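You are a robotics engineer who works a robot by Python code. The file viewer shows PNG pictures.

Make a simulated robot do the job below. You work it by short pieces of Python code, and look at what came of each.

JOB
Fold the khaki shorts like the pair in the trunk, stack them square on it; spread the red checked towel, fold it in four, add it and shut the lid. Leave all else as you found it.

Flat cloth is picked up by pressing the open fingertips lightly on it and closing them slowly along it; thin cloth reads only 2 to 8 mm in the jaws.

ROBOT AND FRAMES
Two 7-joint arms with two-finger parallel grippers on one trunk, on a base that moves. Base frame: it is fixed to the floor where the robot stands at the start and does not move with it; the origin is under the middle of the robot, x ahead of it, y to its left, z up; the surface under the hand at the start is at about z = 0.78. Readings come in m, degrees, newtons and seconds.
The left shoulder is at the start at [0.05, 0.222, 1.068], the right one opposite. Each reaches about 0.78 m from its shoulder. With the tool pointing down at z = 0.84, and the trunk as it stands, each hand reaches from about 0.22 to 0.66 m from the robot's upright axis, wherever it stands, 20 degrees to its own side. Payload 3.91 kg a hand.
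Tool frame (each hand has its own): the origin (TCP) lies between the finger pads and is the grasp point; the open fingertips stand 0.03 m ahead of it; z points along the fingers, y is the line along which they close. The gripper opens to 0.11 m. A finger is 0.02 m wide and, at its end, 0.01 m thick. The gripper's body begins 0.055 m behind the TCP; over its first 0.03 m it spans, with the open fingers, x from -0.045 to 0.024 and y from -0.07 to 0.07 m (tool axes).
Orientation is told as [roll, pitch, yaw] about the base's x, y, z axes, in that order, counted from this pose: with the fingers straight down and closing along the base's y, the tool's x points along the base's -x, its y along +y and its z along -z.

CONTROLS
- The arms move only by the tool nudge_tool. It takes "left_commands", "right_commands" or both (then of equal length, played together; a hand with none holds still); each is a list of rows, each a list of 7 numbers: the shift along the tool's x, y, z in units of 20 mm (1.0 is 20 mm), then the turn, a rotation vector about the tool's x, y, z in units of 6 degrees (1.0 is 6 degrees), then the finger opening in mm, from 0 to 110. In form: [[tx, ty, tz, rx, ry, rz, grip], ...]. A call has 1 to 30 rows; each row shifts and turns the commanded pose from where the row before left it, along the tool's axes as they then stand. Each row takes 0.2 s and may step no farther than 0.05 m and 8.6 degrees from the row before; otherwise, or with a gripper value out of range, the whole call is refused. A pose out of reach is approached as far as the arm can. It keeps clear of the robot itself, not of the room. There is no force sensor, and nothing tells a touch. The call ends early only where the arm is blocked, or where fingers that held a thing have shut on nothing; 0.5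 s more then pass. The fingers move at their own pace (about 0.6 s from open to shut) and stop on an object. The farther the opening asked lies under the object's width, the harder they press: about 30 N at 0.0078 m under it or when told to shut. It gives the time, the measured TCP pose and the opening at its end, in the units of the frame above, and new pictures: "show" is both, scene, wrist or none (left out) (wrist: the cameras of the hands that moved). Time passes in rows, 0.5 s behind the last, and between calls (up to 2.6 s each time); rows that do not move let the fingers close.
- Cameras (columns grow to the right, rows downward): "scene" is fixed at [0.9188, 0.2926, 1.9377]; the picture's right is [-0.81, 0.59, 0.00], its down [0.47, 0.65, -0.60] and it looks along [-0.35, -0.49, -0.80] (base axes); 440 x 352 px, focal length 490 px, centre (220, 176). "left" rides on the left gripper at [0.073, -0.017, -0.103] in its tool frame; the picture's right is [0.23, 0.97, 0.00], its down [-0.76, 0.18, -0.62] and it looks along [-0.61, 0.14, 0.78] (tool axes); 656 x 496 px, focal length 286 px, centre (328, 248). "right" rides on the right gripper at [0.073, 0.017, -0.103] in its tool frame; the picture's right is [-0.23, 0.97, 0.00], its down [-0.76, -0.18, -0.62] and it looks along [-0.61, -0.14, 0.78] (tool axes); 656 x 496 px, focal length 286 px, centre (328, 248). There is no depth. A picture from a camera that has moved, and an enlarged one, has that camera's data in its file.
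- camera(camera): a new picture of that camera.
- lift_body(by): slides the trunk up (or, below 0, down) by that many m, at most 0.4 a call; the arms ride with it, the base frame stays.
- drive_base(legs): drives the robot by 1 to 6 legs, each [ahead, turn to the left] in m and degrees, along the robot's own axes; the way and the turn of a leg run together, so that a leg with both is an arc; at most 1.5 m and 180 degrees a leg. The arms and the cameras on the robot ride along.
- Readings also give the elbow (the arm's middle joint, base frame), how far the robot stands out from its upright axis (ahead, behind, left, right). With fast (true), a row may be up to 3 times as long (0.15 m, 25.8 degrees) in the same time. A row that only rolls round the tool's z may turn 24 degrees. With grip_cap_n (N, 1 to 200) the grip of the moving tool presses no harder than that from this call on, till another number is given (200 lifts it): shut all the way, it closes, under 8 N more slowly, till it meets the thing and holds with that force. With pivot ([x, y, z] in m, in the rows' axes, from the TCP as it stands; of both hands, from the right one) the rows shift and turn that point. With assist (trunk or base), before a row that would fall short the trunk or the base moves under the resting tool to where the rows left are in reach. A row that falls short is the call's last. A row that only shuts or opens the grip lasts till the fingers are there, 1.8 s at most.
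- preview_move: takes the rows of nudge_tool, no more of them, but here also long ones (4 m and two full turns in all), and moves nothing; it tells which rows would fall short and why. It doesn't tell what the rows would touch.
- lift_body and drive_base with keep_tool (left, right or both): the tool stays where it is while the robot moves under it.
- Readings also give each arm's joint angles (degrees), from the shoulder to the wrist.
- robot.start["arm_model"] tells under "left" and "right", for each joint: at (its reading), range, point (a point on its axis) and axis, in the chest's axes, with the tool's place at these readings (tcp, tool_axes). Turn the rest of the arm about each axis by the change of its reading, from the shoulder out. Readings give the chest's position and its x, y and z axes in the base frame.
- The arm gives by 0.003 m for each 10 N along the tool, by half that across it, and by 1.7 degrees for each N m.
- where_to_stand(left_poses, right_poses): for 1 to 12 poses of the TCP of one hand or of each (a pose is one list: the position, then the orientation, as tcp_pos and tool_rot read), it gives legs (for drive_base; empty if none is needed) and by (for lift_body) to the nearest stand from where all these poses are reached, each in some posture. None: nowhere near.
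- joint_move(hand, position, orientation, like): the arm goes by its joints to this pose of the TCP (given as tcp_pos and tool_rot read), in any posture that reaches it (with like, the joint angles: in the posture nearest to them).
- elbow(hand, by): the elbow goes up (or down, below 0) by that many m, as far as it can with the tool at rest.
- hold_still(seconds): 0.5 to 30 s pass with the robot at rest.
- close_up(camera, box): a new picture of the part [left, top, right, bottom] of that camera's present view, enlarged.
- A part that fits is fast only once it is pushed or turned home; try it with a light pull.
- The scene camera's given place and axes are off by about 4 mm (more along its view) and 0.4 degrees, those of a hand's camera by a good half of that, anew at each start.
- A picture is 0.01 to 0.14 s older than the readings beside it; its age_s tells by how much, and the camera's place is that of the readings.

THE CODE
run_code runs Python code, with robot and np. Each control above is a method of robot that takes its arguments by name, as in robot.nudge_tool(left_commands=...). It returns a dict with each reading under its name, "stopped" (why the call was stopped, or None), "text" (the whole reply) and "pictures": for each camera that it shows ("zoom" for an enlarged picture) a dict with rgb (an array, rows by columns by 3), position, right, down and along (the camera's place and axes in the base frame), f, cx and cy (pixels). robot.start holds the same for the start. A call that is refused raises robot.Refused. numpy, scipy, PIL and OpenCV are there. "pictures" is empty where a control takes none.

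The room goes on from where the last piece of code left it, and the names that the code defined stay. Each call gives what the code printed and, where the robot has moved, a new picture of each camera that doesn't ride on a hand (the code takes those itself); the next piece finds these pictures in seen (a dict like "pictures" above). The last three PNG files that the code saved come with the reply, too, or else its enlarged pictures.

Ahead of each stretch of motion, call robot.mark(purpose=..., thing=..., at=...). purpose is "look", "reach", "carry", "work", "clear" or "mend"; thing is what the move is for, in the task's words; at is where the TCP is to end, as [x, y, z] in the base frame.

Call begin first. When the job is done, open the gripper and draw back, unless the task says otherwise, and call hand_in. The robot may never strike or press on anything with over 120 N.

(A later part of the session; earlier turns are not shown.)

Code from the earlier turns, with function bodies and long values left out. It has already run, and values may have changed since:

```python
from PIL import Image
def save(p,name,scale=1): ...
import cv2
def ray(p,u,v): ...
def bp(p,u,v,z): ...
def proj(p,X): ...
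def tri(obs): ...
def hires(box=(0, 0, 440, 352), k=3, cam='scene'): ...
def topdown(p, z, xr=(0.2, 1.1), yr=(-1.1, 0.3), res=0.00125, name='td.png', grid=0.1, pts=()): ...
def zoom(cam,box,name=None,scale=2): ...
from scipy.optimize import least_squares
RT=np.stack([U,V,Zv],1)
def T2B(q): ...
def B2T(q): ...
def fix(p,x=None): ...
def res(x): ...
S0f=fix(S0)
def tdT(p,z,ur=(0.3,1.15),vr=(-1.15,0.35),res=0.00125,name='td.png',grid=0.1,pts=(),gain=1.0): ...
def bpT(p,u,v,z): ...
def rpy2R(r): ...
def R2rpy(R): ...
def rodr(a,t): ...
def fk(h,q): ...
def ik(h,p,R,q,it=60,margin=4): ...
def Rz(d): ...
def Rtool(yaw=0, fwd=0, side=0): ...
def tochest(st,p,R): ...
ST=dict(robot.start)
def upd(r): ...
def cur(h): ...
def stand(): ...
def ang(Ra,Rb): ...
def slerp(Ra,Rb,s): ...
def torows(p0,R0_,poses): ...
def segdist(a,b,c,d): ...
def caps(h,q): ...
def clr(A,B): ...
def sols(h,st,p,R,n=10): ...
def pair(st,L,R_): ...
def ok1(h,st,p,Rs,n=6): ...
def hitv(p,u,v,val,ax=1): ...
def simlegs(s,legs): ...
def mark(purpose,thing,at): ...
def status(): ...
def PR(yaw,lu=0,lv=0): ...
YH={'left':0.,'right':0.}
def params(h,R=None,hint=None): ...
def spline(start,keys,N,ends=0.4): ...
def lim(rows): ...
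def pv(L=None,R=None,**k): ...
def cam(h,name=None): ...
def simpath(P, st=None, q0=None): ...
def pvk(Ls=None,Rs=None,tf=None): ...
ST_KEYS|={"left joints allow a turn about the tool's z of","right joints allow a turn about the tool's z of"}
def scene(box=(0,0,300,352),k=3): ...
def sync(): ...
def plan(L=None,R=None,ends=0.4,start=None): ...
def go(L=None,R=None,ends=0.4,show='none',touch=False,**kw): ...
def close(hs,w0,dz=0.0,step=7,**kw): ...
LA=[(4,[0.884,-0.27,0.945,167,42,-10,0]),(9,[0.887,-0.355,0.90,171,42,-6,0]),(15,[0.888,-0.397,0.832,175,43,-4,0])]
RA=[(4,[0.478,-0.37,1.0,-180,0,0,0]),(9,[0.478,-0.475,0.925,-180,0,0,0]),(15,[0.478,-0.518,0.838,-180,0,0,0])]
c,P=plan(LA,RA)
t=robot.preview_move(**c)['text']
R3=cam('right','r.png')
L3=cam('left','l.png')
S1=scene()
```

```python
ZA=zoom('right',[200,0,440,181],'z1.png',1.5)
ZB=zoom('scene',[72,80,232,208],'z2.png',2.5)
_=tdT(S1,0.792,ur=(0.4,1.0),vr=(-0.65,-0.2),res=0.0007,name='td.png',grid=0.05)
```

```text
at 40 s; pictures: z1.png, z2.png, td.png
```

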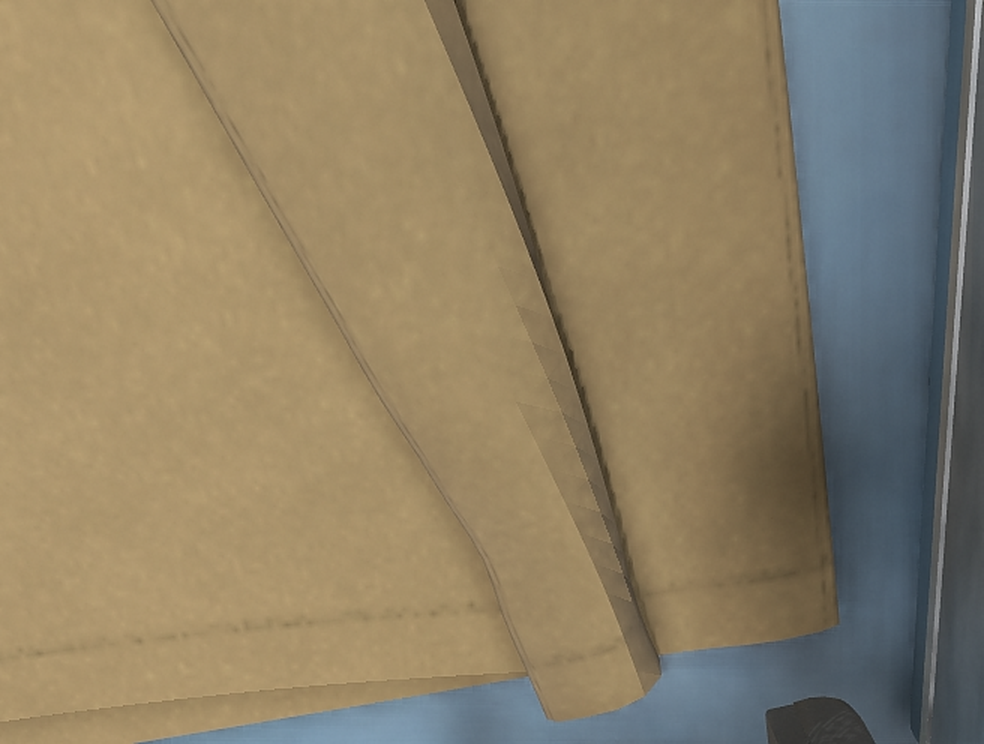

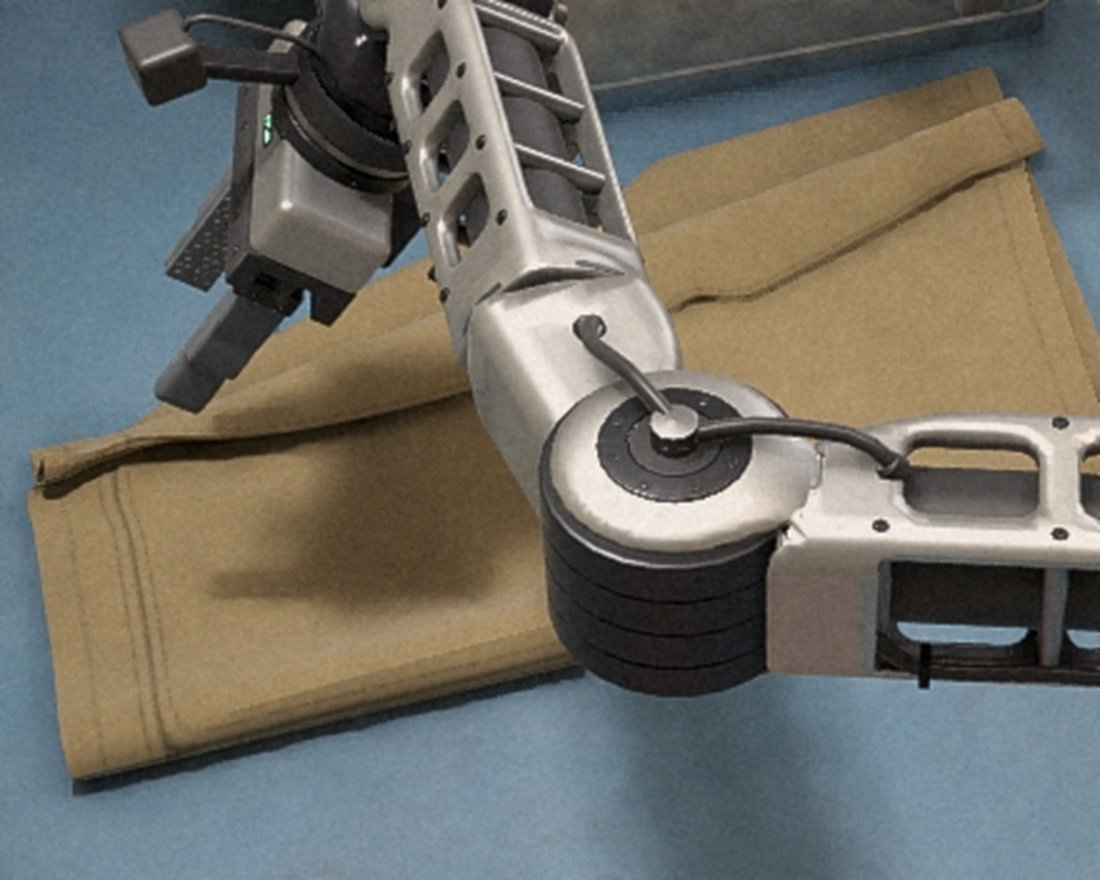

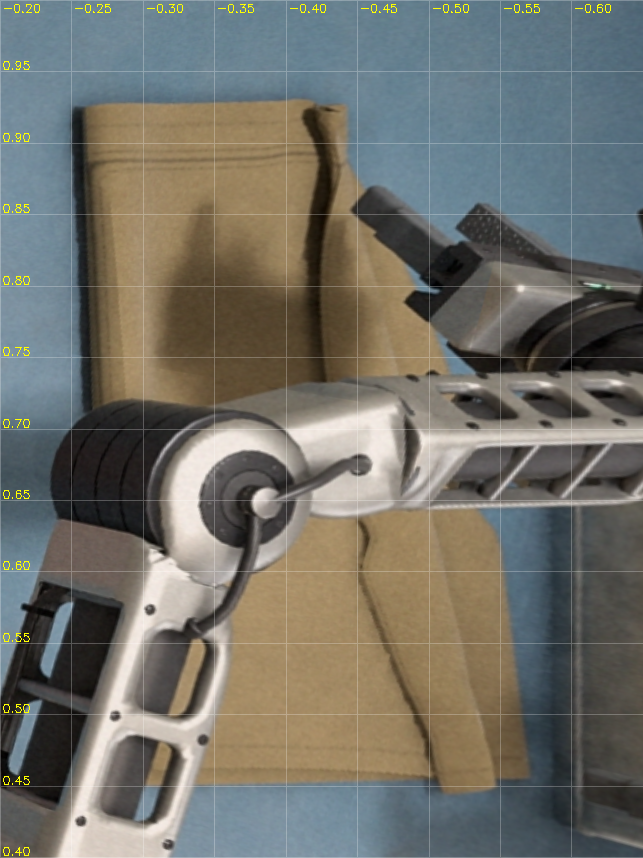

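```python
def tip(u,v,zlow,yaw,lu,lv,g,w=None):
    R=PR(yaw,lu,lv);w=(g/2000 if w is None else w)
    C=np.array([[x,y,0.03] for x in(-0.01,0.01) for y in(-w-0.007,w+0.007)])@R.T
    c=R[:,2]*0.03
    return [u-c[0],v-c[1],zlow-C[:,2].min(),yaw,lu,lv,g]
print(B2T(tri([(R3,334.2,175.6),(fix(ZB),1043/2.5,147/2.5)])[0]))
def boxdist(P,lo,hi):
    d=np.maximum(np.maximum(lo-P,P-hi),0);return np.linalg.norm(d,axis=-1)
def grip_pts(h,y):
    R=PR(*y[3:6]);w=y[6]/2000;sg=-1 if h=='left' else 1
    pts=[[x,s*(w+t),z] for x in(-0.01,0.01) for s in(-1,1) for z,t in((0.03,0.01),(0.01,0.012),(0,0.016),(-0.02,0.016),(-0.04,0.016),(-0.055,0.016))]
    pts+=[[x,yy,z] for x in np.linspace(-0.045,0.024,5) for yy in np.linspace(-0.07,0.07,9) for z in(-0.055,-0.07,-0.085,-0.105)]
    pts+=[[0.078+a,0.017*sg+b,-0.108+c] for a in(-0.022,0.022) for b in(-0.022,0.022) for c in(-0.022,0.022)]
    pts+=[[0.045*np.cos(a),0.045*np.sin(a),z] for a in np.linspace(0,6.28,9) for z in(-0.13,-0.16,-0.19,-0.23)]
    return np.array(pts)@R.T+np.array(y[:3])
WALLS=[([0.416,-0.604,0.78],[0.764,-0.595,0.894]),([0.416,-0.988,0.78],[0.764,-0.979,0.894]),([0.416,-0.988,0.78],[0.425,-0.595,0.894]),([0.755,-0.988,0.78],[0.764,-0.595,0.894])]
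def trunkclr(h,Y,lid=True):
    out=[]
    for y in Y:
        P=grip_pts(h,y);d=min(boxdist(P,np.array(a),np.array(b)).min() for a,b in WALLS)
        if lid:
            a=np.radians(9.8);Q=P-[0.764,0,0.893];Ql=np.stack([Q[:,0]*np.cos(a)-Q[:,2]*np.sin(a),Q[:,1],Q[:,0]*np.sin(a)+Q[:,2]*np.cos(a)],1)
            d=min(d,boxdist(Ql,np.array([0,-0.988,0]),np.array([0.022,-0.595,0.35])).min())
        d=min(d,(P[:,1]+0.995).min(),(1.065-P[:,0]).min())
        out.append(d)
    return np.round(out,3)
ZS=0.7925
LA=[(4,tip(0.845,-0.375,0.83,174,35,0,0)),(7,tip(0.845,-0.385,ZS,176,35,2,0)),(12,tip(0.838,-0.45,ZS,176,35,2,0)),(15,tip(0.80,-0.478,ZS+0.001,176,33,-2,0)),(18,tip(0.73,-0.494,ZS+0.001,176,28,-10,0)),(23,tip(0.60,-0.521,ZS+0.001,176,20,-22,0)),(28,tip(0.475,-0.55,ZS+0.001,176,12,-28,0))]
RA=[(4,[0.47,-0.56,1.0,-160,0,0,60]),(16,[0.42,-0.70,1.03,-110,0,0,60])]
pv(LA,RA);c,P=plan(LA,RA);o,q=simpath(P);print(o[::3],q);print(trunkclr('left',P['left']),trunkclr('right',P['right']))
```

```text
[ 0.4463601  -0.50867217  0.79366961]
{'left_commands': (np.float64(0.0295), np.float64(3.39)), 'right_commands': (np.float64(0.0221), np.float64(5.0))}
every row is in reach
[[ 1.     0.     0.139  0.253  0.228]
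 [ 4.     0.     0.185  0.251  0.234]
 [ 7.     0.     0.221  0.244  0.238]
 [10.     0.     0.232  0.23   0.241]
 [13.     0.     0.237  0.214  0.242]
 [16.     0.     0.227  0.217  0.241]
 [19.     0.     0.199  0.224  0.241]
 [22.     0.     0.18   0.221  0.241]
 [25.     0.     0.157  0.205  0.241]
 [28.     0.     0.135  0.19   0.241]] {'left': array([  76.24736573,    5.49410747,  -89.25060114,   88.9943406 ,
       -131.41213414,   75.97403307,  129.48395845]), 'right': array([104.87856033,  28.2609291 , -86.67856599,  54.70449708,
       -85.09547244, 105.98462533, -88.7781469 ])}
[0.146 0.147 0.148 0.148 0.145 0.14  0.134 0.125 0.112 0.097 0.081 0.069
 0.06  0.054 0.049 0.046 0.046 0.046 0.045 0.044 0.043 0.042 0.04  0.037
 0.033 0.029 0.025 0.023] [0.051 0.056 0.067 0.076 0.08  0.085 0.091 0.091 0.094 0.097 0.099 0.101
 0.104 0.106 0.108 0.11  0.11  0.11  0.11  0.11  0.11  0.11  0.11  0.11
 0.11  0.11  0.11  0.11 ]
at 40 s; pictures: scene
```

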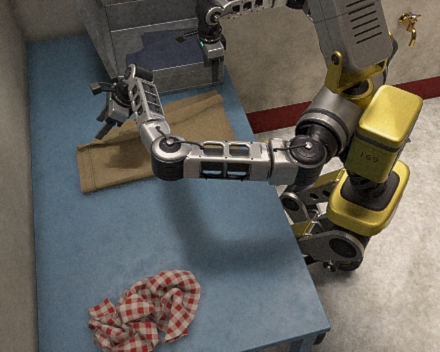

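```python
ZS=0.7905
LA=[(4,tip(0.84,-0.372,0.83,174,35,0,0)),(7,tip(0.84,-0.383,ZS,176,35,2,0)),(12,tip(0.835,-0.45,ZS,176,35,2,0)),(15,tip(0.80,-0.478,ZS+0.002,176,33,-2,0))]
RA=[(4,[0.47,-0.56,1.0,-160,0,0,60]),(15,[0.42,-0.70,1.03,-110,0,0,60])]
mark('mend','khaki shorts',tip(0.475,-0.55,ZS+0.001,176,12,-28,0)[:3])
r=go(LA,RA)
R4=cam('right','r.png');L3=cam('left','l.png')
ZB=zoom('scene',[72,80,232,208],'z2.png',2.5)
```

```text
left err mm [ 0.5 -0.5  0.2] deg 0.4 w 0.0 q [82.8, 12.5, -94.6, 48.8, -124.5, 77.0, 85.8]
right err mm [ 0.9 -0.1  0.4] deg 0.2 w 0.0602 q [104.6, 27.4, -86.1, 53.7, -85.6, 106.3, -89.4]
at 44 s; pictures: scene, r.png, l.png, z2.png
```

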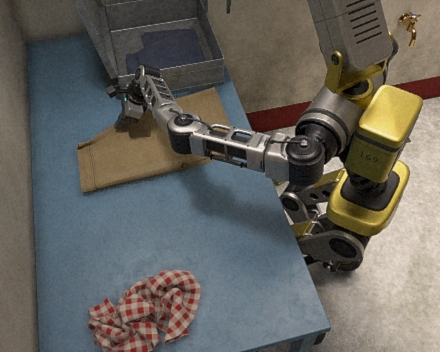

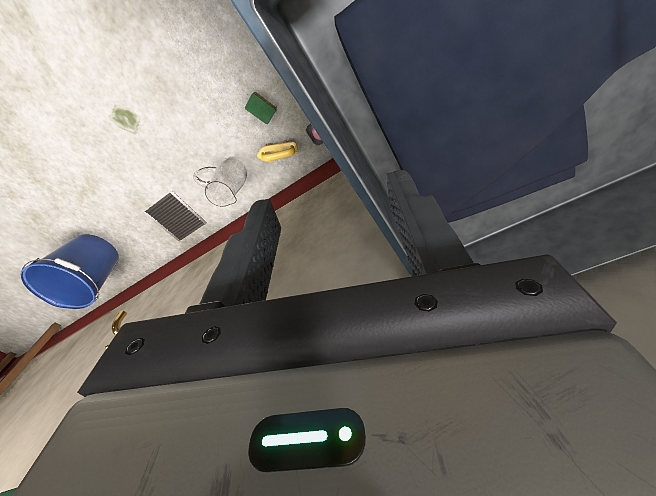

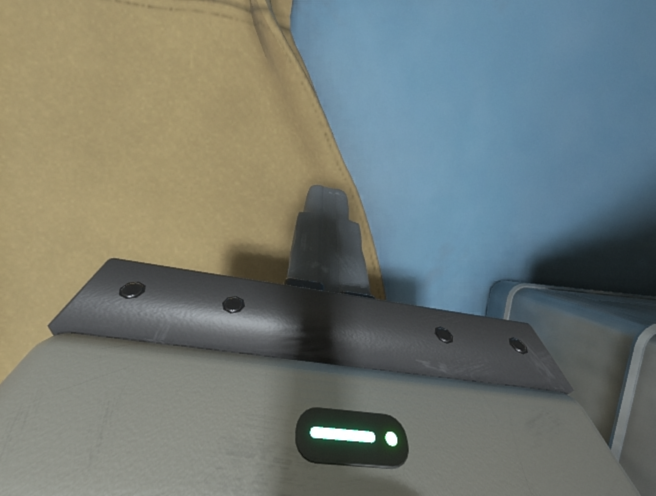

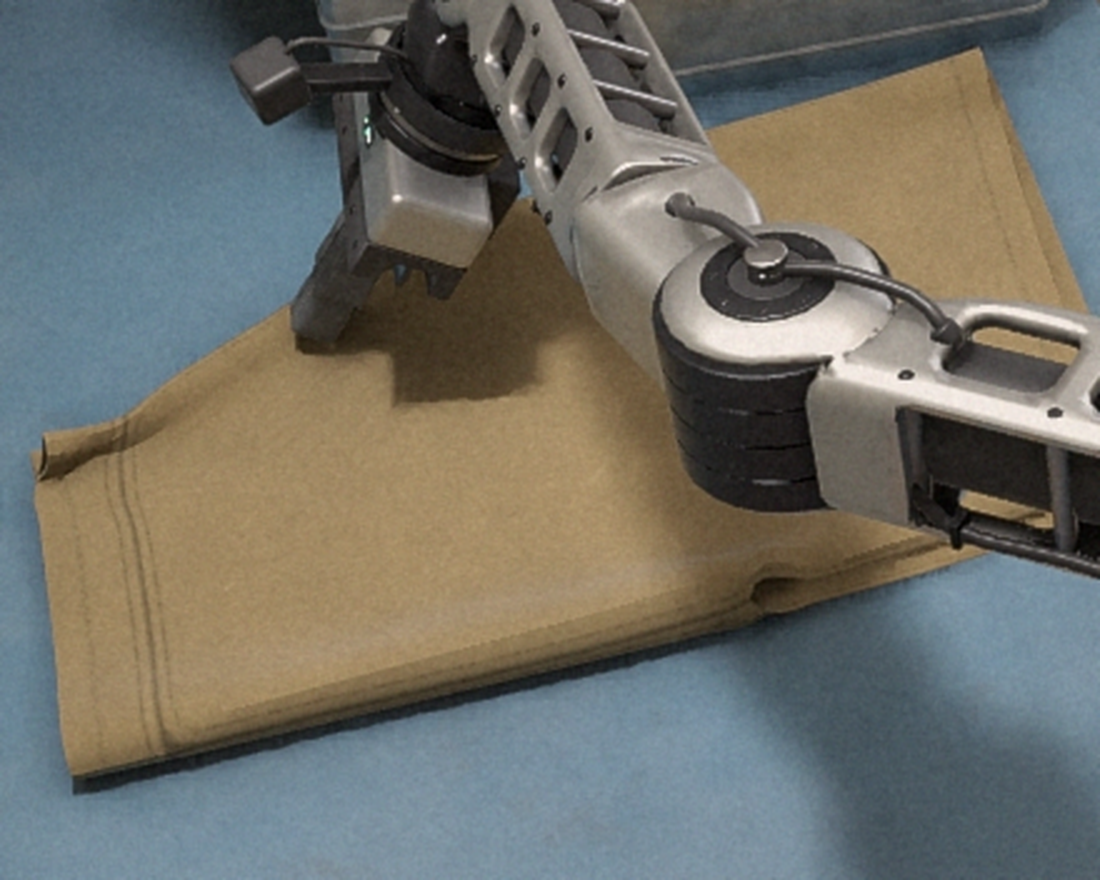

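```python
LA=[(3,tip(0.83,-0.45,0.825,175,38,-3,0)),(7,tip(0.905,-0.38,0.815,174,46,-5,0)),(9,tip(0.912,-0.385,0.7915,174,47,-5,0)),(15,tip(0.912,-0.452,0.7915,174,48,-8,0)),(19,tip(0.86,-0.44,0.86,170,42,-8,0))]
c,P=plan(LA);t=robot.preview_move(**c)['text'];print(t,lim(c['left_commands']))
if t.startswith('every'):
    mark('mend','khaki shorts',LA[3][1][:3])
    r=go(LA)
    L3=cam('left','l.png')
    ZB=zoom('scene',[72,80,232,208],'z2.png',2.5)
```

```text
every row is in reach (np.float64(0.0326), np.float64(2.49))
left err mm [-0.1  0.6 -0.2] deg 0.2 w 0.0 q [88.9, 27.4, -96.3, 66.1, -130.8, 74.3, 83.8]
at 48 s; pictures: scene, l.png, z2.png
```

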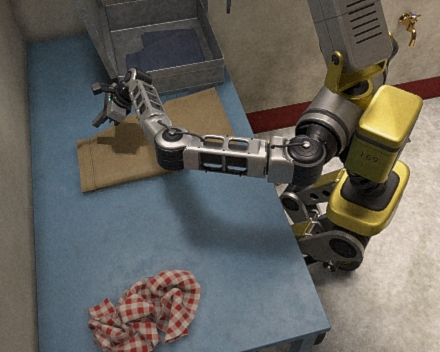

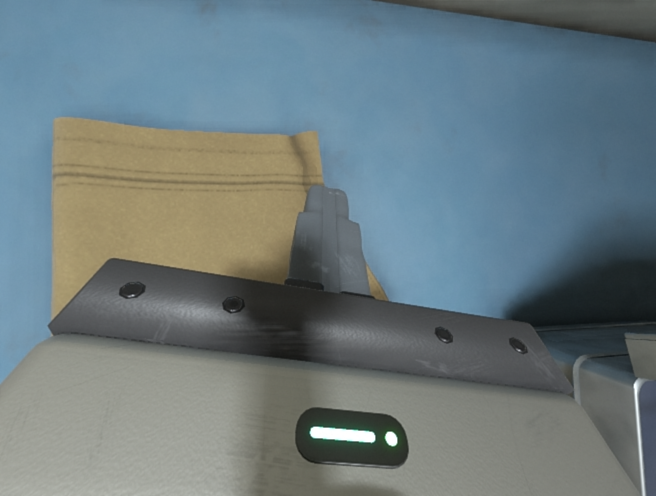

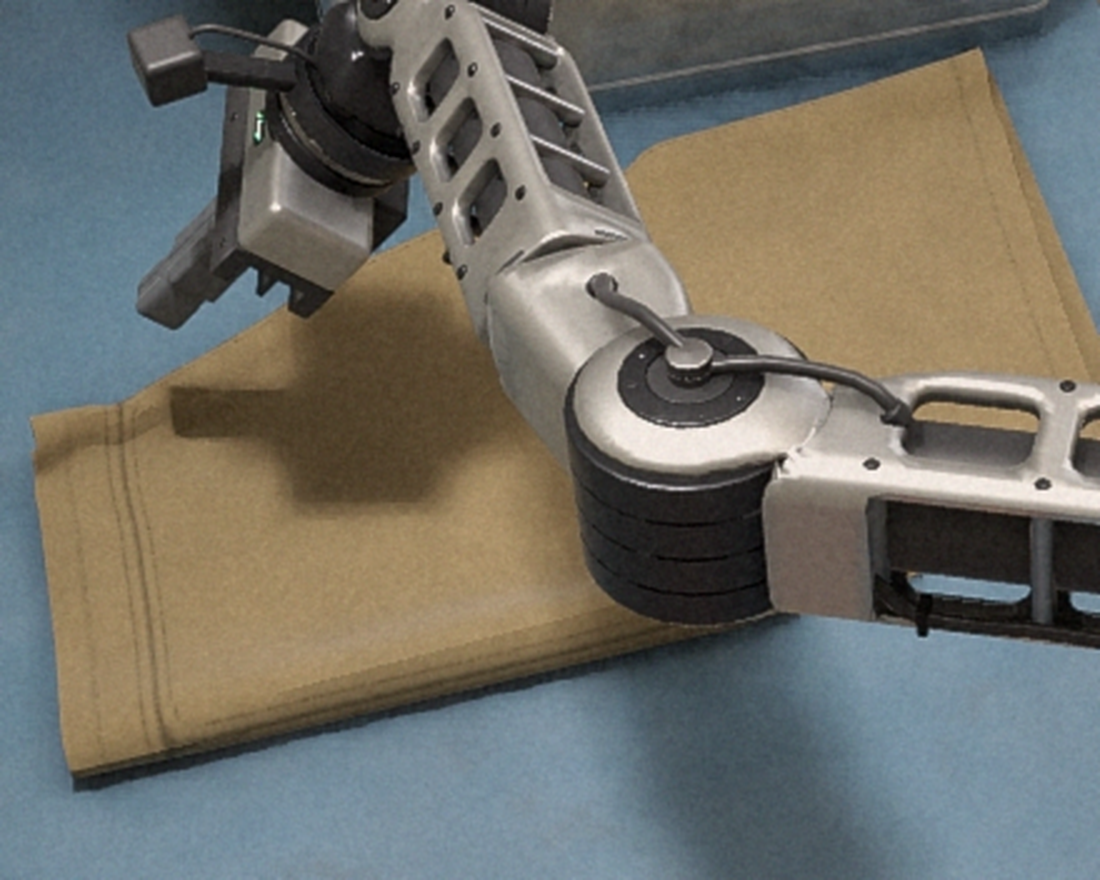

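```python
for nm,obs in dict(fr=[(R4,449,222),(S0f,582,86)],hem1=[(R4,588,160),(S0f,424,106)],hem2=[(R4,575,177),(S0f,431,97)],x=[(R4,584,104),(S0f,431,143)],sponge=[(R4,262,106),(S0f,835,520)]).items():
    X,e=tri(obs);print(nm,B2T(X).round(4),e)
_=tdT(R4,0.802,ur=(0.38,0.80),vr=(-1.02,-0.56),res=0.0006,name='td2.png',grid=0.05,gain=2)
_=tdT(S0f,0.802,ur=(0.38,0.80),vr=(-1.02,-0.56),res=0.0006,name='td.png',grid=0.05,gain=2)
ZA=zoom('right',[300,0,656,269],None)
Image.fromarray(np.clip(np.asarray(ZA['rgb']).astype(float)*2.2,0,255).astype(np.uint8)).resize((984,744),Image.LANCZOS).save('z1.png')
print('floor',[bpT(R4,*q,0.01).round(3) for q in[(245,110),(262,92),(125,118),(115,255),(90,236)]])
```

```text
fr [ 0.4707 -0.8809  0.8237] [array([-10.9,  -2.5]), array([-9.5, -5.9])]
hem1 [ 0.6516 -0.9166  0.7961] [array([-1.4, -0.6]), array([-0.8, -1. ])]
hem2 [ 0.6397 -0.9382  0.7908] [array([-0.8, -0.4]), array([-0.5, -0.6])]
x [ 0.6543 -0.846   0.7938] [array([-0.6, -0.2]), array([-0.4, -0.3])]
sponge [ 0.1257 -0.7077  0.0361] [array([-2.4,  1.7]), array([-6. ,  2.1])]
floor [array([ 0.068, -0.686,  0.01 ]), array([ 0.158, -0.676,  0.01 ]), array([-0.323, -0.466,  0.01 ]), array([-0.97 , -0.833,  0.01 ]), array([-0.96 , -0.696,  0.01 ])]
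at 48 s; pictures: td2.png, td.png, z1.png
```

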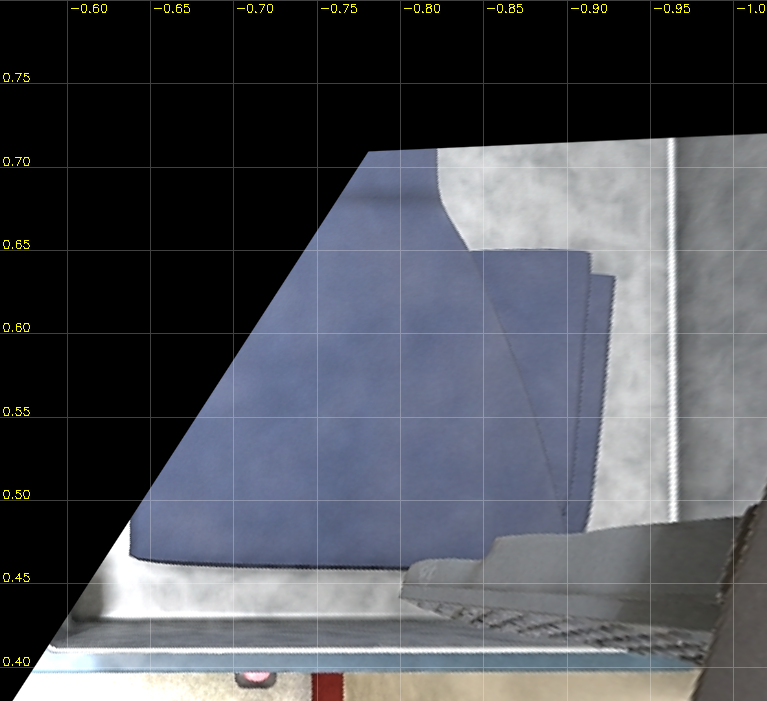

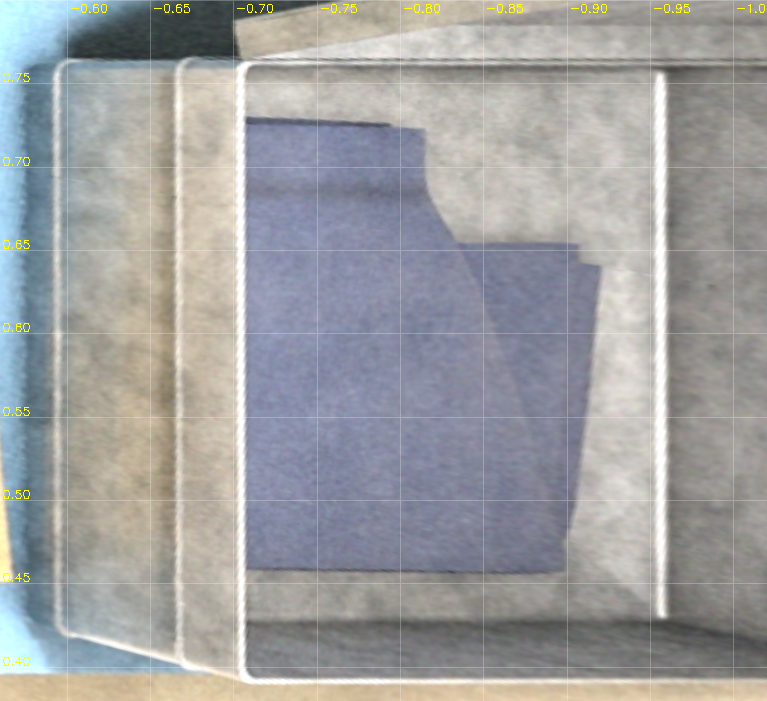

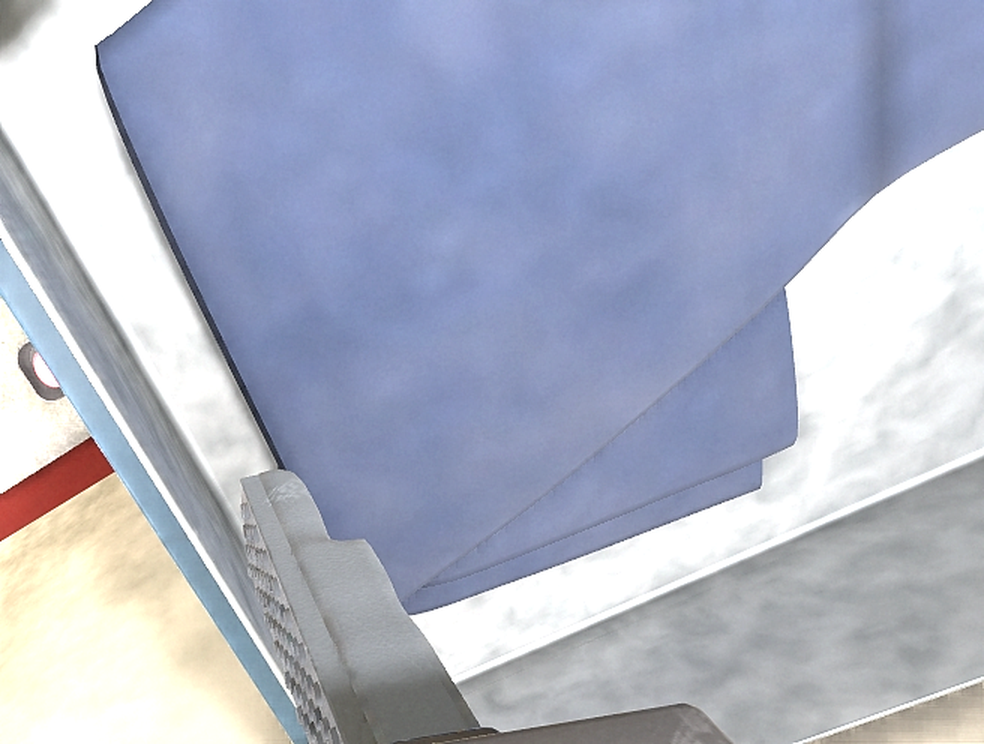

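```python
def torobot(p,st,s=1):
    q=dict(p);Q=(RT@Rz(st[2])).T
    for k in('right','down','along'): q[k]=Q@np.array(p[k])
    q['position']=Q@(np.array(p['position'])-T2B([st[0],st[1],0]));return q
SN=fix(robot.start['pictures']['scene'])
A_=torobot(SN,[0.199,-0.127,-3]);B_=torobot(SN,[0.199,-0.128,-46.3]);C_=torobot(SN,[0,0,21.6])
print('hip',tri([(A_,387,232),(B_,343,247)]))
print('wheel',tri([(A_,343,317),(C_,412,323)]))
ZB=zoom('scene',[275,150,425,280],None);ZBf=fix(ZB)
im=cv2.resize(np.asarray(ZB['rgb']).astype(np.uint8),None,fx=2.5,fy=2.5,interpolation=cv2.INTER_CUBIC);Image.fromarray(im).save('z1.png');print(ZB['f'],ZB['cx'],ZB['cy'])
```

```text
hip (array([-0.09475285,  0.1640916 ,  0.7200721 ]), [array([0. , 0.2]), array([ 0.1, -0.1])])
wheel (array([-0.09398188,  0.17018703,  0.06061721]), [array([-1.3,  2. ]), array([ 0.4, -2.4])])
1328.1 -132.0 70.4
at 48 s; pictures: z1.png
```

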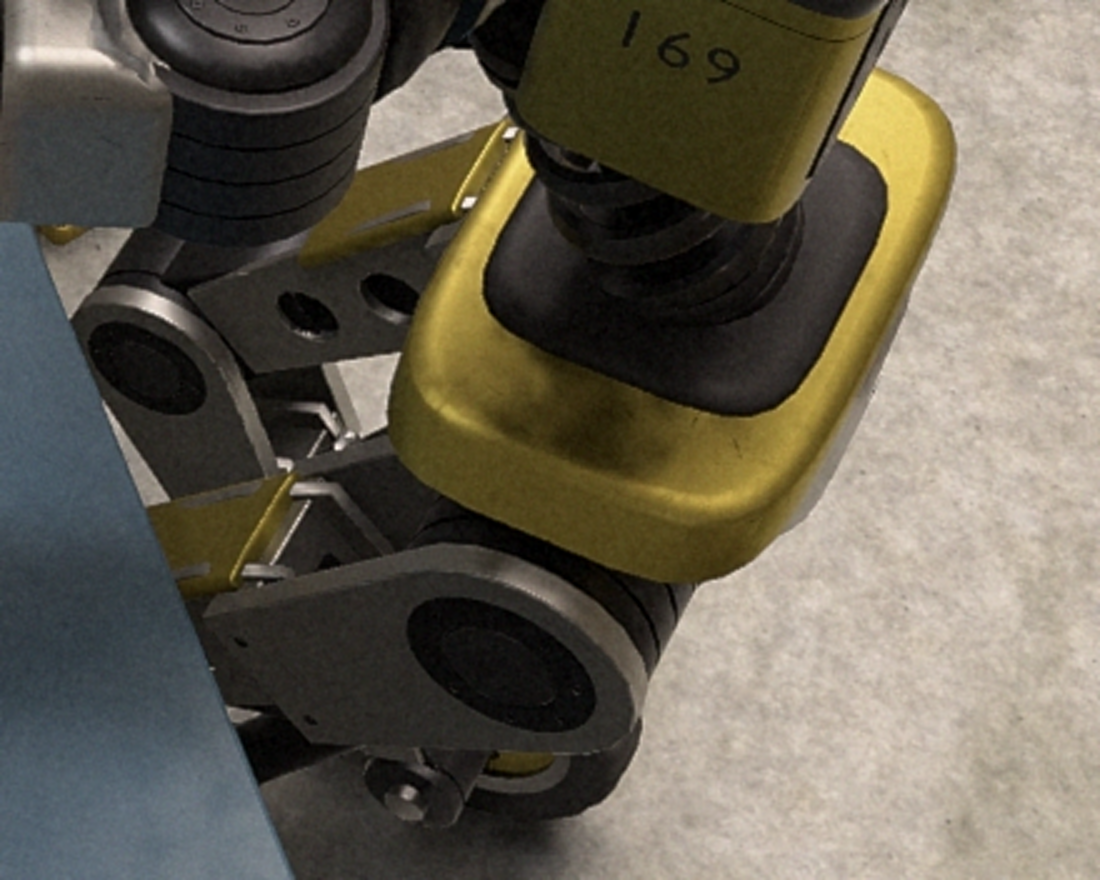

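```python
G2=np.array([0.215,-0.41,-25,1.068]);s=stand()
def relpose(y,a,b):
    # pose y (table frame) at stand a -> same robot-relative pose at stand b
    d=b[2]-a[2];Q=Rz(d)[:2,:2];p=Q@(np.array(y[:2])-a[:2])+b[:2];l=Q@np.array(y[4:6])
    return [*p,y[2],y[3]+d,*l,y[6]]
Lh=[0.652,-0.30,0.99,90,0,0,70];Rh=[0.645,-0.545,0.99,-90,0,0,70]
LA=[(16,relpose(Lh,G2,s))];RA=[(16,relpose(Rh,G2,s))];print(np.round(LA[0][1],3),np.round(RA[0][1],3))
pv(LA,RA);c,P=plan(LA,RA);o,q=simpath(P);print(o[::3],q)
sol=least_squares(lambda x:(simlegs(s,[[0.0,x[0]],[x[1],0],[0.03,x[2]]])-G2[:3])*[1,1,0.01],[-45,0.2,60])
legs=[[0.0,float(sol.x[0])],[float(sol.x[1]),0.0],[0.03,float(sol.x[2])]];print(legs)
def armpts(h,q,st):
    out=[]
    for a,b,r in caps(h,q):
        for t in np.linspace(0,1,6): out.append([*(Rz(st[2])@(a+(b-a)*t)+[st[0],st[1],st[3]]),r])
    return np.array(out)
def envclr(h,q,st):
    A=armpts(h,q,st);P=A[:,:3];r=A[:,3]
    a=np.radians(9.8);Q=P-[0.764,0,0.893];Ql=np.stack([Q[:,0]*np.cos(a)-Q[:,2]*np.sin(a),Q[:,1],Q[:,0]*np.sin(a)+Q[:,2]*np.cos(a)],1)
    return dict(lid=round((boxdist(Ql,np.array([0,-0.988,0]),np.array([0.022,-0.595,0.35]))-r).min(),3),box=round(min((boxdist(P,np.array(a),np.array(b))-r).min() for a,b in WALLS),3),wall=round((P[:,1]+0.995-r).min(),3))
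for f in(0,0.25,0.5,0.75,1):
    st=np.array([*simlegs(s,[legs[0],legs[1],[legs[2][0]*f,legs[2][1]*f]]),1.068]);print(st.round(2),envclr('left',q['left'],st),envclr('right',q['right'],st))
def two(u,z,lu,vl,vr,g=0,sp=6): return [u,vl,z,90,lu,sp*-1,g],[u,vr,z,-90,lu,sp,g]
seq=[two(0.652,0.815,0,-0.295,-0.52,sp=0),two(0.652,1.0,15,-0.295,-0.52),two(0.66,1.17,40,-0.35,-0.575),two(0.70,1.17,42,-0.666,-0.891),two(0.72,1.065,35,-0.666,-0.891),two(0.485,0.855,10,-0.666,-0.891)]
Y={'left':np.array([Lh]+[a for a,b in seq]),'right':np.array([Rh]+[b for a,b in seq])}
Pe={h:np.concatenate([np.linspace(Y[h][i],Y[h][i+1],4)[1:] for i in range(len(seq))]) for h in Y}
o,q2=simpath(Pe,st=G2,q0=q);print(o,q2);print(trunkclr('left',Pe['left']),trunkclr('right',Pe['right']))
```

```text
[ 0.646 -0.184  0.99  68.7    0.     0.    70.   ] [   0.55   -0.41    0.99 -111.3     0.      0.     70.  ]
{'left_commands': (np.float64(0.027), np.float64(8.9)), 'right_commands': (np.float64(0.026), np.float64(0.12))}
every row is in reach
[[ 1.     0.     0.268  0.243  0.241]
 [ 4.     0.     0.228  0.254  0.239]
 [ 7.     0.     0.18   0.259  0.231]
 [10.     0.     0.141  0.251  0.218]
 [13.     0.     0.066  0.217  0.202]
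 [16.     0.     0.029  0.195  0.19 ]] {'left': array([108.22695517,  69.72774032, -87.39335905, 120.42038591,
       -74.27170122, 103.56950008, -12.29837289]), 'right': array([101.97144208,   0.48302749, -84.53134933,  71.28996006,
       -80.3193593 ,  99.00074242, -42.85338198])}
[[0.0, -43.513274451086744], [0.25851310976328323, 0.0], [0.03, 64.81327445108643]]
[  0.2   -0.39 -89.81   1.07] {'lid': np.float64(0.059), 'box': np.float64(0.077), 'wall': np.float64(0.182)} {'lid': np.float64(0.424), 'box': np.float64(0.153), 'wall': np.float64(0.082)}
[  0.2   -0.39 -73.61   1.07] {'lid': np.float64(0.122), 'box': np.float64(0.068), 'wall': np.float64(0.252)} {'lid': np.float64(0.311), 'box': np.float64(0.063), 'wall': np.float64(0.113)}
[  0.2   -0.4  -57.41   1.07] {'lid': np.float64(0.089), 'box': np.float64(0.073), 'wall': np.float64(0.349)} {'lid': np.float64(0.215), 'box': np.float64(0.083), 'wall': np.float64(0.142)}
[  0.21  -0.41 -41.2    1.07] {'lid': np.float64(0.141), 'box': np.float64(0.169), 'wall': np.float64(0.463)} {'lid': np.float64(0.133), 'box': np.float64(0.072), 'wall': np.float64(0.155)}
[  0.22  -0.41 -25.     1.07] {'lid': np.float64(0.222), 'box': np.float64(0.268), 'wall': np.float64(0.587)} {'lid': np.float64(0.076), 'box': np.float64(0.071), 'wall': np.float64(0.2)}
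[[1.00e+00 0.00e+00 2.30e-02 1.99e-01 1.90e-01]
 [2.00e+00 0.00e+00 1.60e-02 2.12e-01 1.87e-01]
 [3.00e+00 0.00e+00 9.00e-03 2.27e-01 1.82e-01]
 [4.00e+00 0.00e+00 1.70e-02 2.06e-01 1.90e-01]
 [5.00e+00 0.00e+00 2.50e-02 1.87e-01 1.93e-01]
 [6.00e+00 0.00e+00 3.30e-02 1.77e-01 1.95e-01]
 [7.00e+00 0.00e+00 3.30e-02 1.70e-01 2.01e-01]
 [8.00e+00 0.00e+00 3.20e-02 1.73e-01 2.06e-01]
 [9.00e+00 0.00e+00 3.20e-02 1.68e-01 2.03e-01]
 [1.00e+01 0.00e+00 3.20e-02 1.71e-01 2.38e-01]
 [1.10e+01 0.00e+00 3.20e-02 1.98e-01 2.48e-01]
 [1.20e+01 0.00e+00 3.20e-02 1.77e-01 2.46e-01]
 [1.30e+01 0.00e+00 3.20e-02 1.82e-01 2.46e-01]
 [1.40e+01 0.00e+00 3.20e-02 1.86e-01 2.46e-01]
 [1.50e+01 0.00e+00 3.20e-02 1.89e-01 2.46e-01]
 [1.60e+01 0.00e+00 3.20e-02 1.89e-01 2.65e-01]
 [1.70e+01 0.00e+00 3.30e-02 1.73e-01 2.76e-01]
 [1.80e+01 0.00e+00 3.30e-02 1.38e-01 2.76e-01]] {'left': array([  88.51485728,   -5.69535172,  -93.73211747,   94.04885729,
       -103.41870049,   87.41979442,   35.43174659]), 'right': array([ 79.23575384,  68.96414765, -81.7609788 , 102.02261532,
       -89.50901905,  78.34299106, -82.70556272])}
[0.218 0.209 0.2   0.215 0.235 0.248 0.246 0.246 0.249 0.167 0.097 0.08
 0.068 0.056 0.044 0.088 0.055 0.001] [0.049 0.041 0.03  0.041 0.068 0.09  0.105 0.119 0.12  0.107 0.093 0.037
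 0.037 0.037 0.037 0.036 0.036 0.001]
at 48 s; pictures: scene
```

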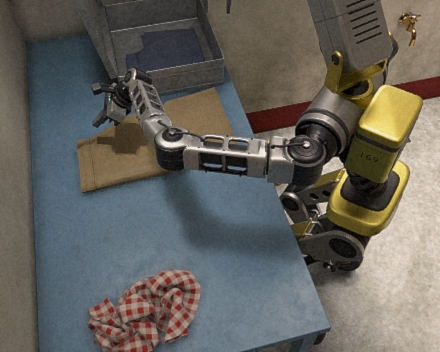

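```python
Lh=[0.652,-0.295,0.99,90,0,-6,70];Rh=[0.645,-0.535,0.99,-90,0,6,70]
LA=[(18,relpose(Lh,G2,s))];RA=[(18,relpose(Rh,G2,s))]
c,P=plan(LA,RA);t=robot.preview_move(**c)['text'];print(t,lim(c['left_commands']))
if t.startswith('every'):
    mark('reach','khaki shorts',[0.652,-0.295,0.815])
    r=go(LA,RA)
    S1=scene()
    _=tdT(S1,0.79,ur=(0.4,1.0),vr=(-0.65,-0.2),res=0.0007,name='td.png',grid=0.05)
    q={h:np.array(ST[h+'_joint angles']) for h in('left','right')};s=stand()
    for f in(0,0.25,0.5,0.75,1):
        st=np.array([*simlegs(s,[legs[0],legs[1],[legs[2][0]*f,legs[2][1]*f]]),s[3]]);print(st.round(2),envclr('left',q['left'],st),envclr('right',q['right'],st))
```

```text
every row is in reach (np.float64(0.0242), np.float64(7.82))
left err mm [-0.1 -0.2  0.3] deg 0.1 w 0.0696 q [106.9, 74.9, -85.4, 121.7, -73.1, 99.6, -15.4]
right err mm [-0.2  0.4 -1. ] deg 0.2 w 0.0692 q [100.8, 1.6, -83.6, 72.1, -77.6, 95.1, -42.9]
[  0.2   -0.39 -89.91   1.07] {'lid': np.float64(0.061), 'box': np.float64(0.079), 'wall': np.float64(0.19)} {'lid': np.float64(0.426), 'box': np.float64(0.142), 'wall': np.float64(0.083)}
[  0.2   -0.39 -73.71   1.07] {'lid': np.float64(0.127), 'box': np.float64(0.067), 'wall': np.float64(0.264)} {'lid': np.float64(0.313), 'box': np.float64(0.058), 'wall': np.float64(0.115)}
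[  0.2   -0.4  -57.51   1.07] {'lid': np.float64(0.087), 'box': np.float64(0.075), 'wall': np.float64(0.364)} {'lid': np.float64(0.217), 'box': np.float64(0.087), 'wall': np.float64(0.138)}
[  0.21  -0.41 -41.3    1.07] {'lid': np.float64(0.149), 'box': np.float64(0.173), 'wall': np.float64(0.48)} {'lid': np.float64(0.133), 'box': np.float64(0.064), 'wall': np.float64(0.15)}
[  0.21  -0.41 -25.1    1.07] {'lid': np.float64(0.239), 'box': np.float64(0.286), 'wall': np.float64(0.605)} {'lid': np.float64(0.077), 'box': np.float64(0.078), 'wall': np.float64(0.194)}
at 52 s; pictures: scene, td.png
```

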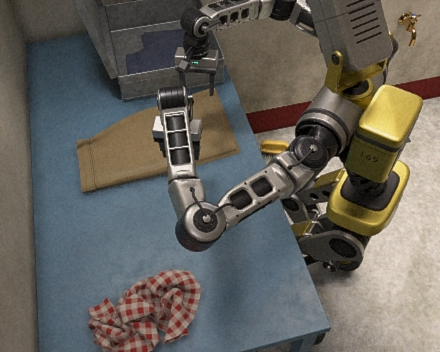

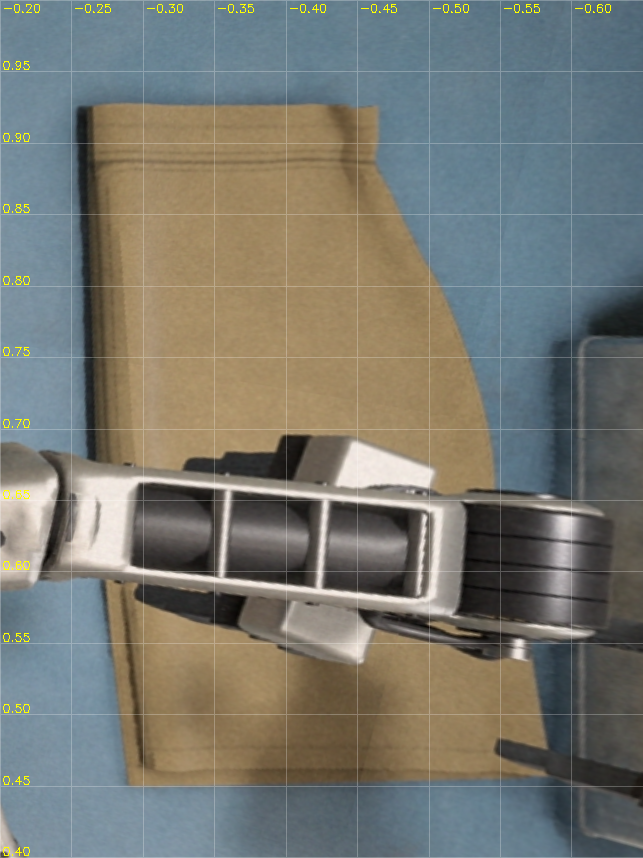

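```python
def drive(legs,**kw):
    h0=stand()[2];r=upd(robot.drive_base(legs=legs,**kw))
    for h in YH:
        if kw.get('keep_tool') not in(h,'both'): YH[h]+=stand()[2]-h0
    sync();print(r['stopped'],[s for s in r['text'].split('\n') if s.split(':')[0] not in ST_KEYS]);status();return r
r=drive(legs)
R3=cam('right','r.png');L3=cam('left','l.png')
```

```text
None []
left T [ 0.6503 -0.2829  0.9901] z-axis [ 0.   -0.1  -0.99] y-axis [-1.   -0.02  0.  ] w 0.0696 q [106.7, 75.1, -85.2, 121.7, -73.3, 99.5, -15.4]
right T [ 0.648  -0.5242  0.9895] z-axis [ 0.    0.1  -0.99] y-axis [1.   0.02 0.  ] w 0.0692 q [100.9, 1.7, -83.5, 72.1, -77.6, 95.2, -43.0]
stand [  0.216  -0.408 -24.      1.069] clock 58.6 trunk [-0.311, 0.172]
at 59 s; pictures: scene, r.png, l.png
```

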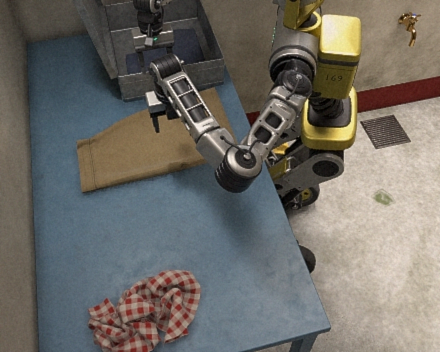

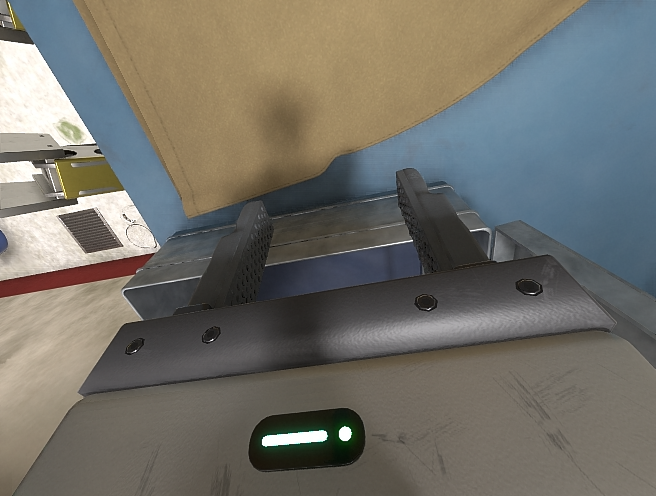

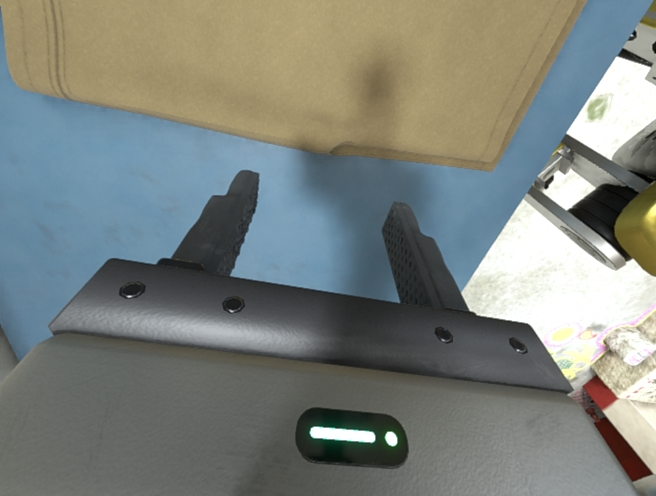

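```python
_=tdT(R3,0.787,ur=(0.4,0.98),vr=(-0.62,-0.2),res=0.0007,name='td2.png',grid=0.05)
_=tdT(L3,0.789,ur=(0.4,0.98),vr=(-0.62,-0.2),res=0.0007,name='td.png',grid=0.05)
print(bpT(R3,188,217,0.787),bpT(R3,335,157,0.787),bpT(L3,492,171,0.784),bpT(L3,331,154,0.787),bpT(L3,15,88,0.79))
```

```text
[ 0.45602501 -0.57863779  0.787     ] [ 0.64699611 -0.54329916  0.787     ] [ 0.45618735 -0.29366271  0.784     ] [ 0.63832149 -0.26829834  0.787     ] [ 0.9371227  -0.25588091  0.79      ]
at 59 s; pictures: td2.png, td.png
```

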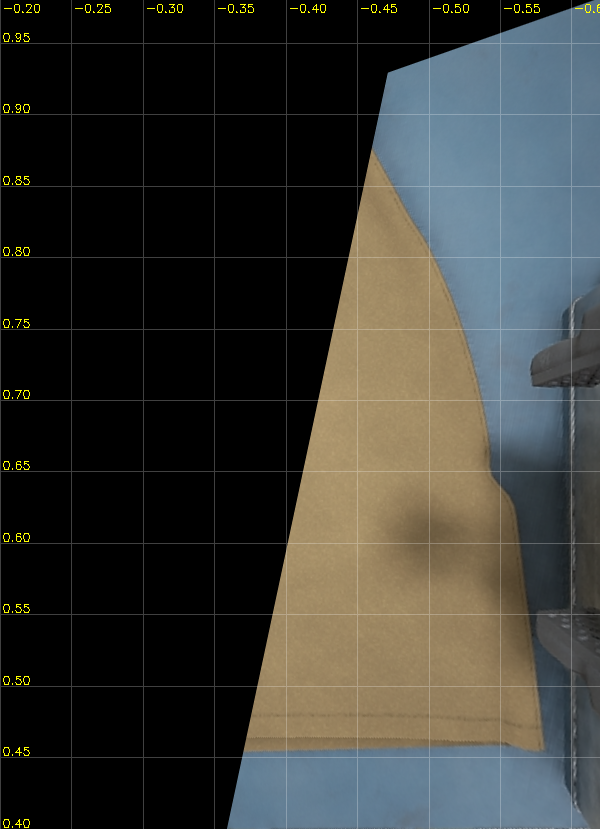

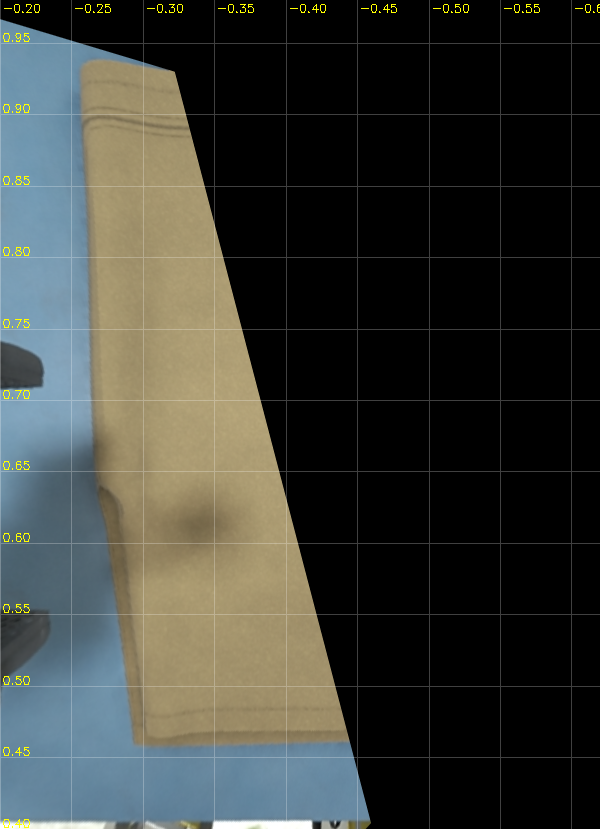

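```python
LA=[(6,tip(0.655,-0.302,0.805,91,0,-6,70)),(10,tip(0.655,-0.302,0.7812,91,0,-6,70))]
RA=[(6,tip(0.658,-0.522,0.805,-89,0,6,70)),(10,tip(0.658,-0.522,0.7812,-89,0,6,70))]
c,P=plan(LA,RA);t=robot.preview_move(**c)['text'];print(t,trunkclr('right',P['right']))
if t.startswith('every'):
    r=go(LA,RA,touch=True)
    R3=cam('right','r.png');L3=cam('left','l.png')
```

```text
every row is in reach [0.069 0.062 0.055 0.04  0.02  0.018 0.017 0.016 0.015 0.015]
left err mm [ 0.1 -0.   2.7] deg 0.2 w 0.0696 q [85.7, 73.3, -99.2, 122.9, -96.9, 73.8, -15.0]
right err mm [0.2 0.2 2.9] deg 0.3 w 0.069 q [84.1, 1.1, -94.7, 71.2, -89.9, 79.2, -45.4]
at 61 s; pictures: scene, r.png, l.png
```

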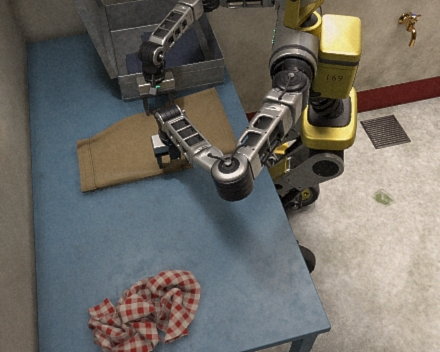

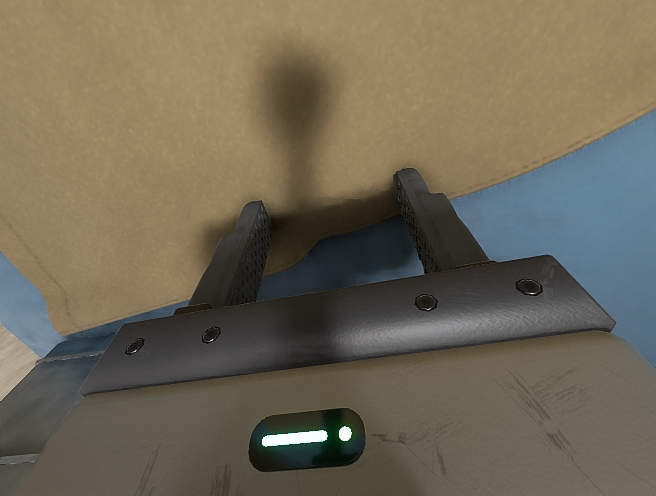

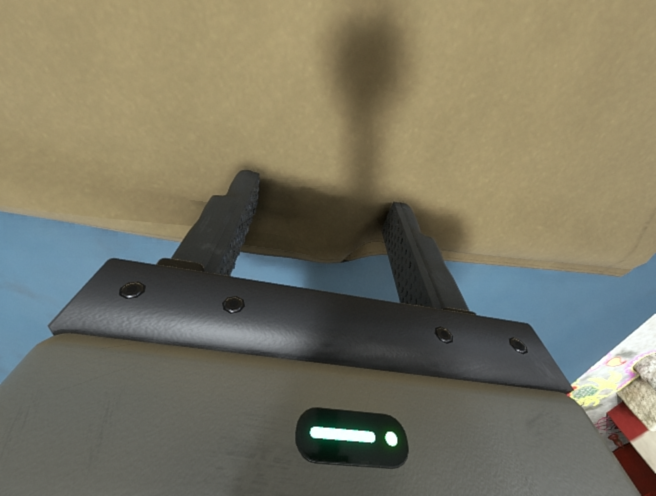

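```python
r=close(['left','right'],70,step=7)
R3=cam('right','r.png');L3=cam('left','l.png')
ZB=zoom('scene',[72,80,252,224],'z2.png',2.5)
```

```text
left [ 0.655 -0.3    0.815] 0.01
right [ 0.6582 -0.5241  0.8152] 0.0078
at 70 s; pictures: scene, r.png, l.png, z2.png
```

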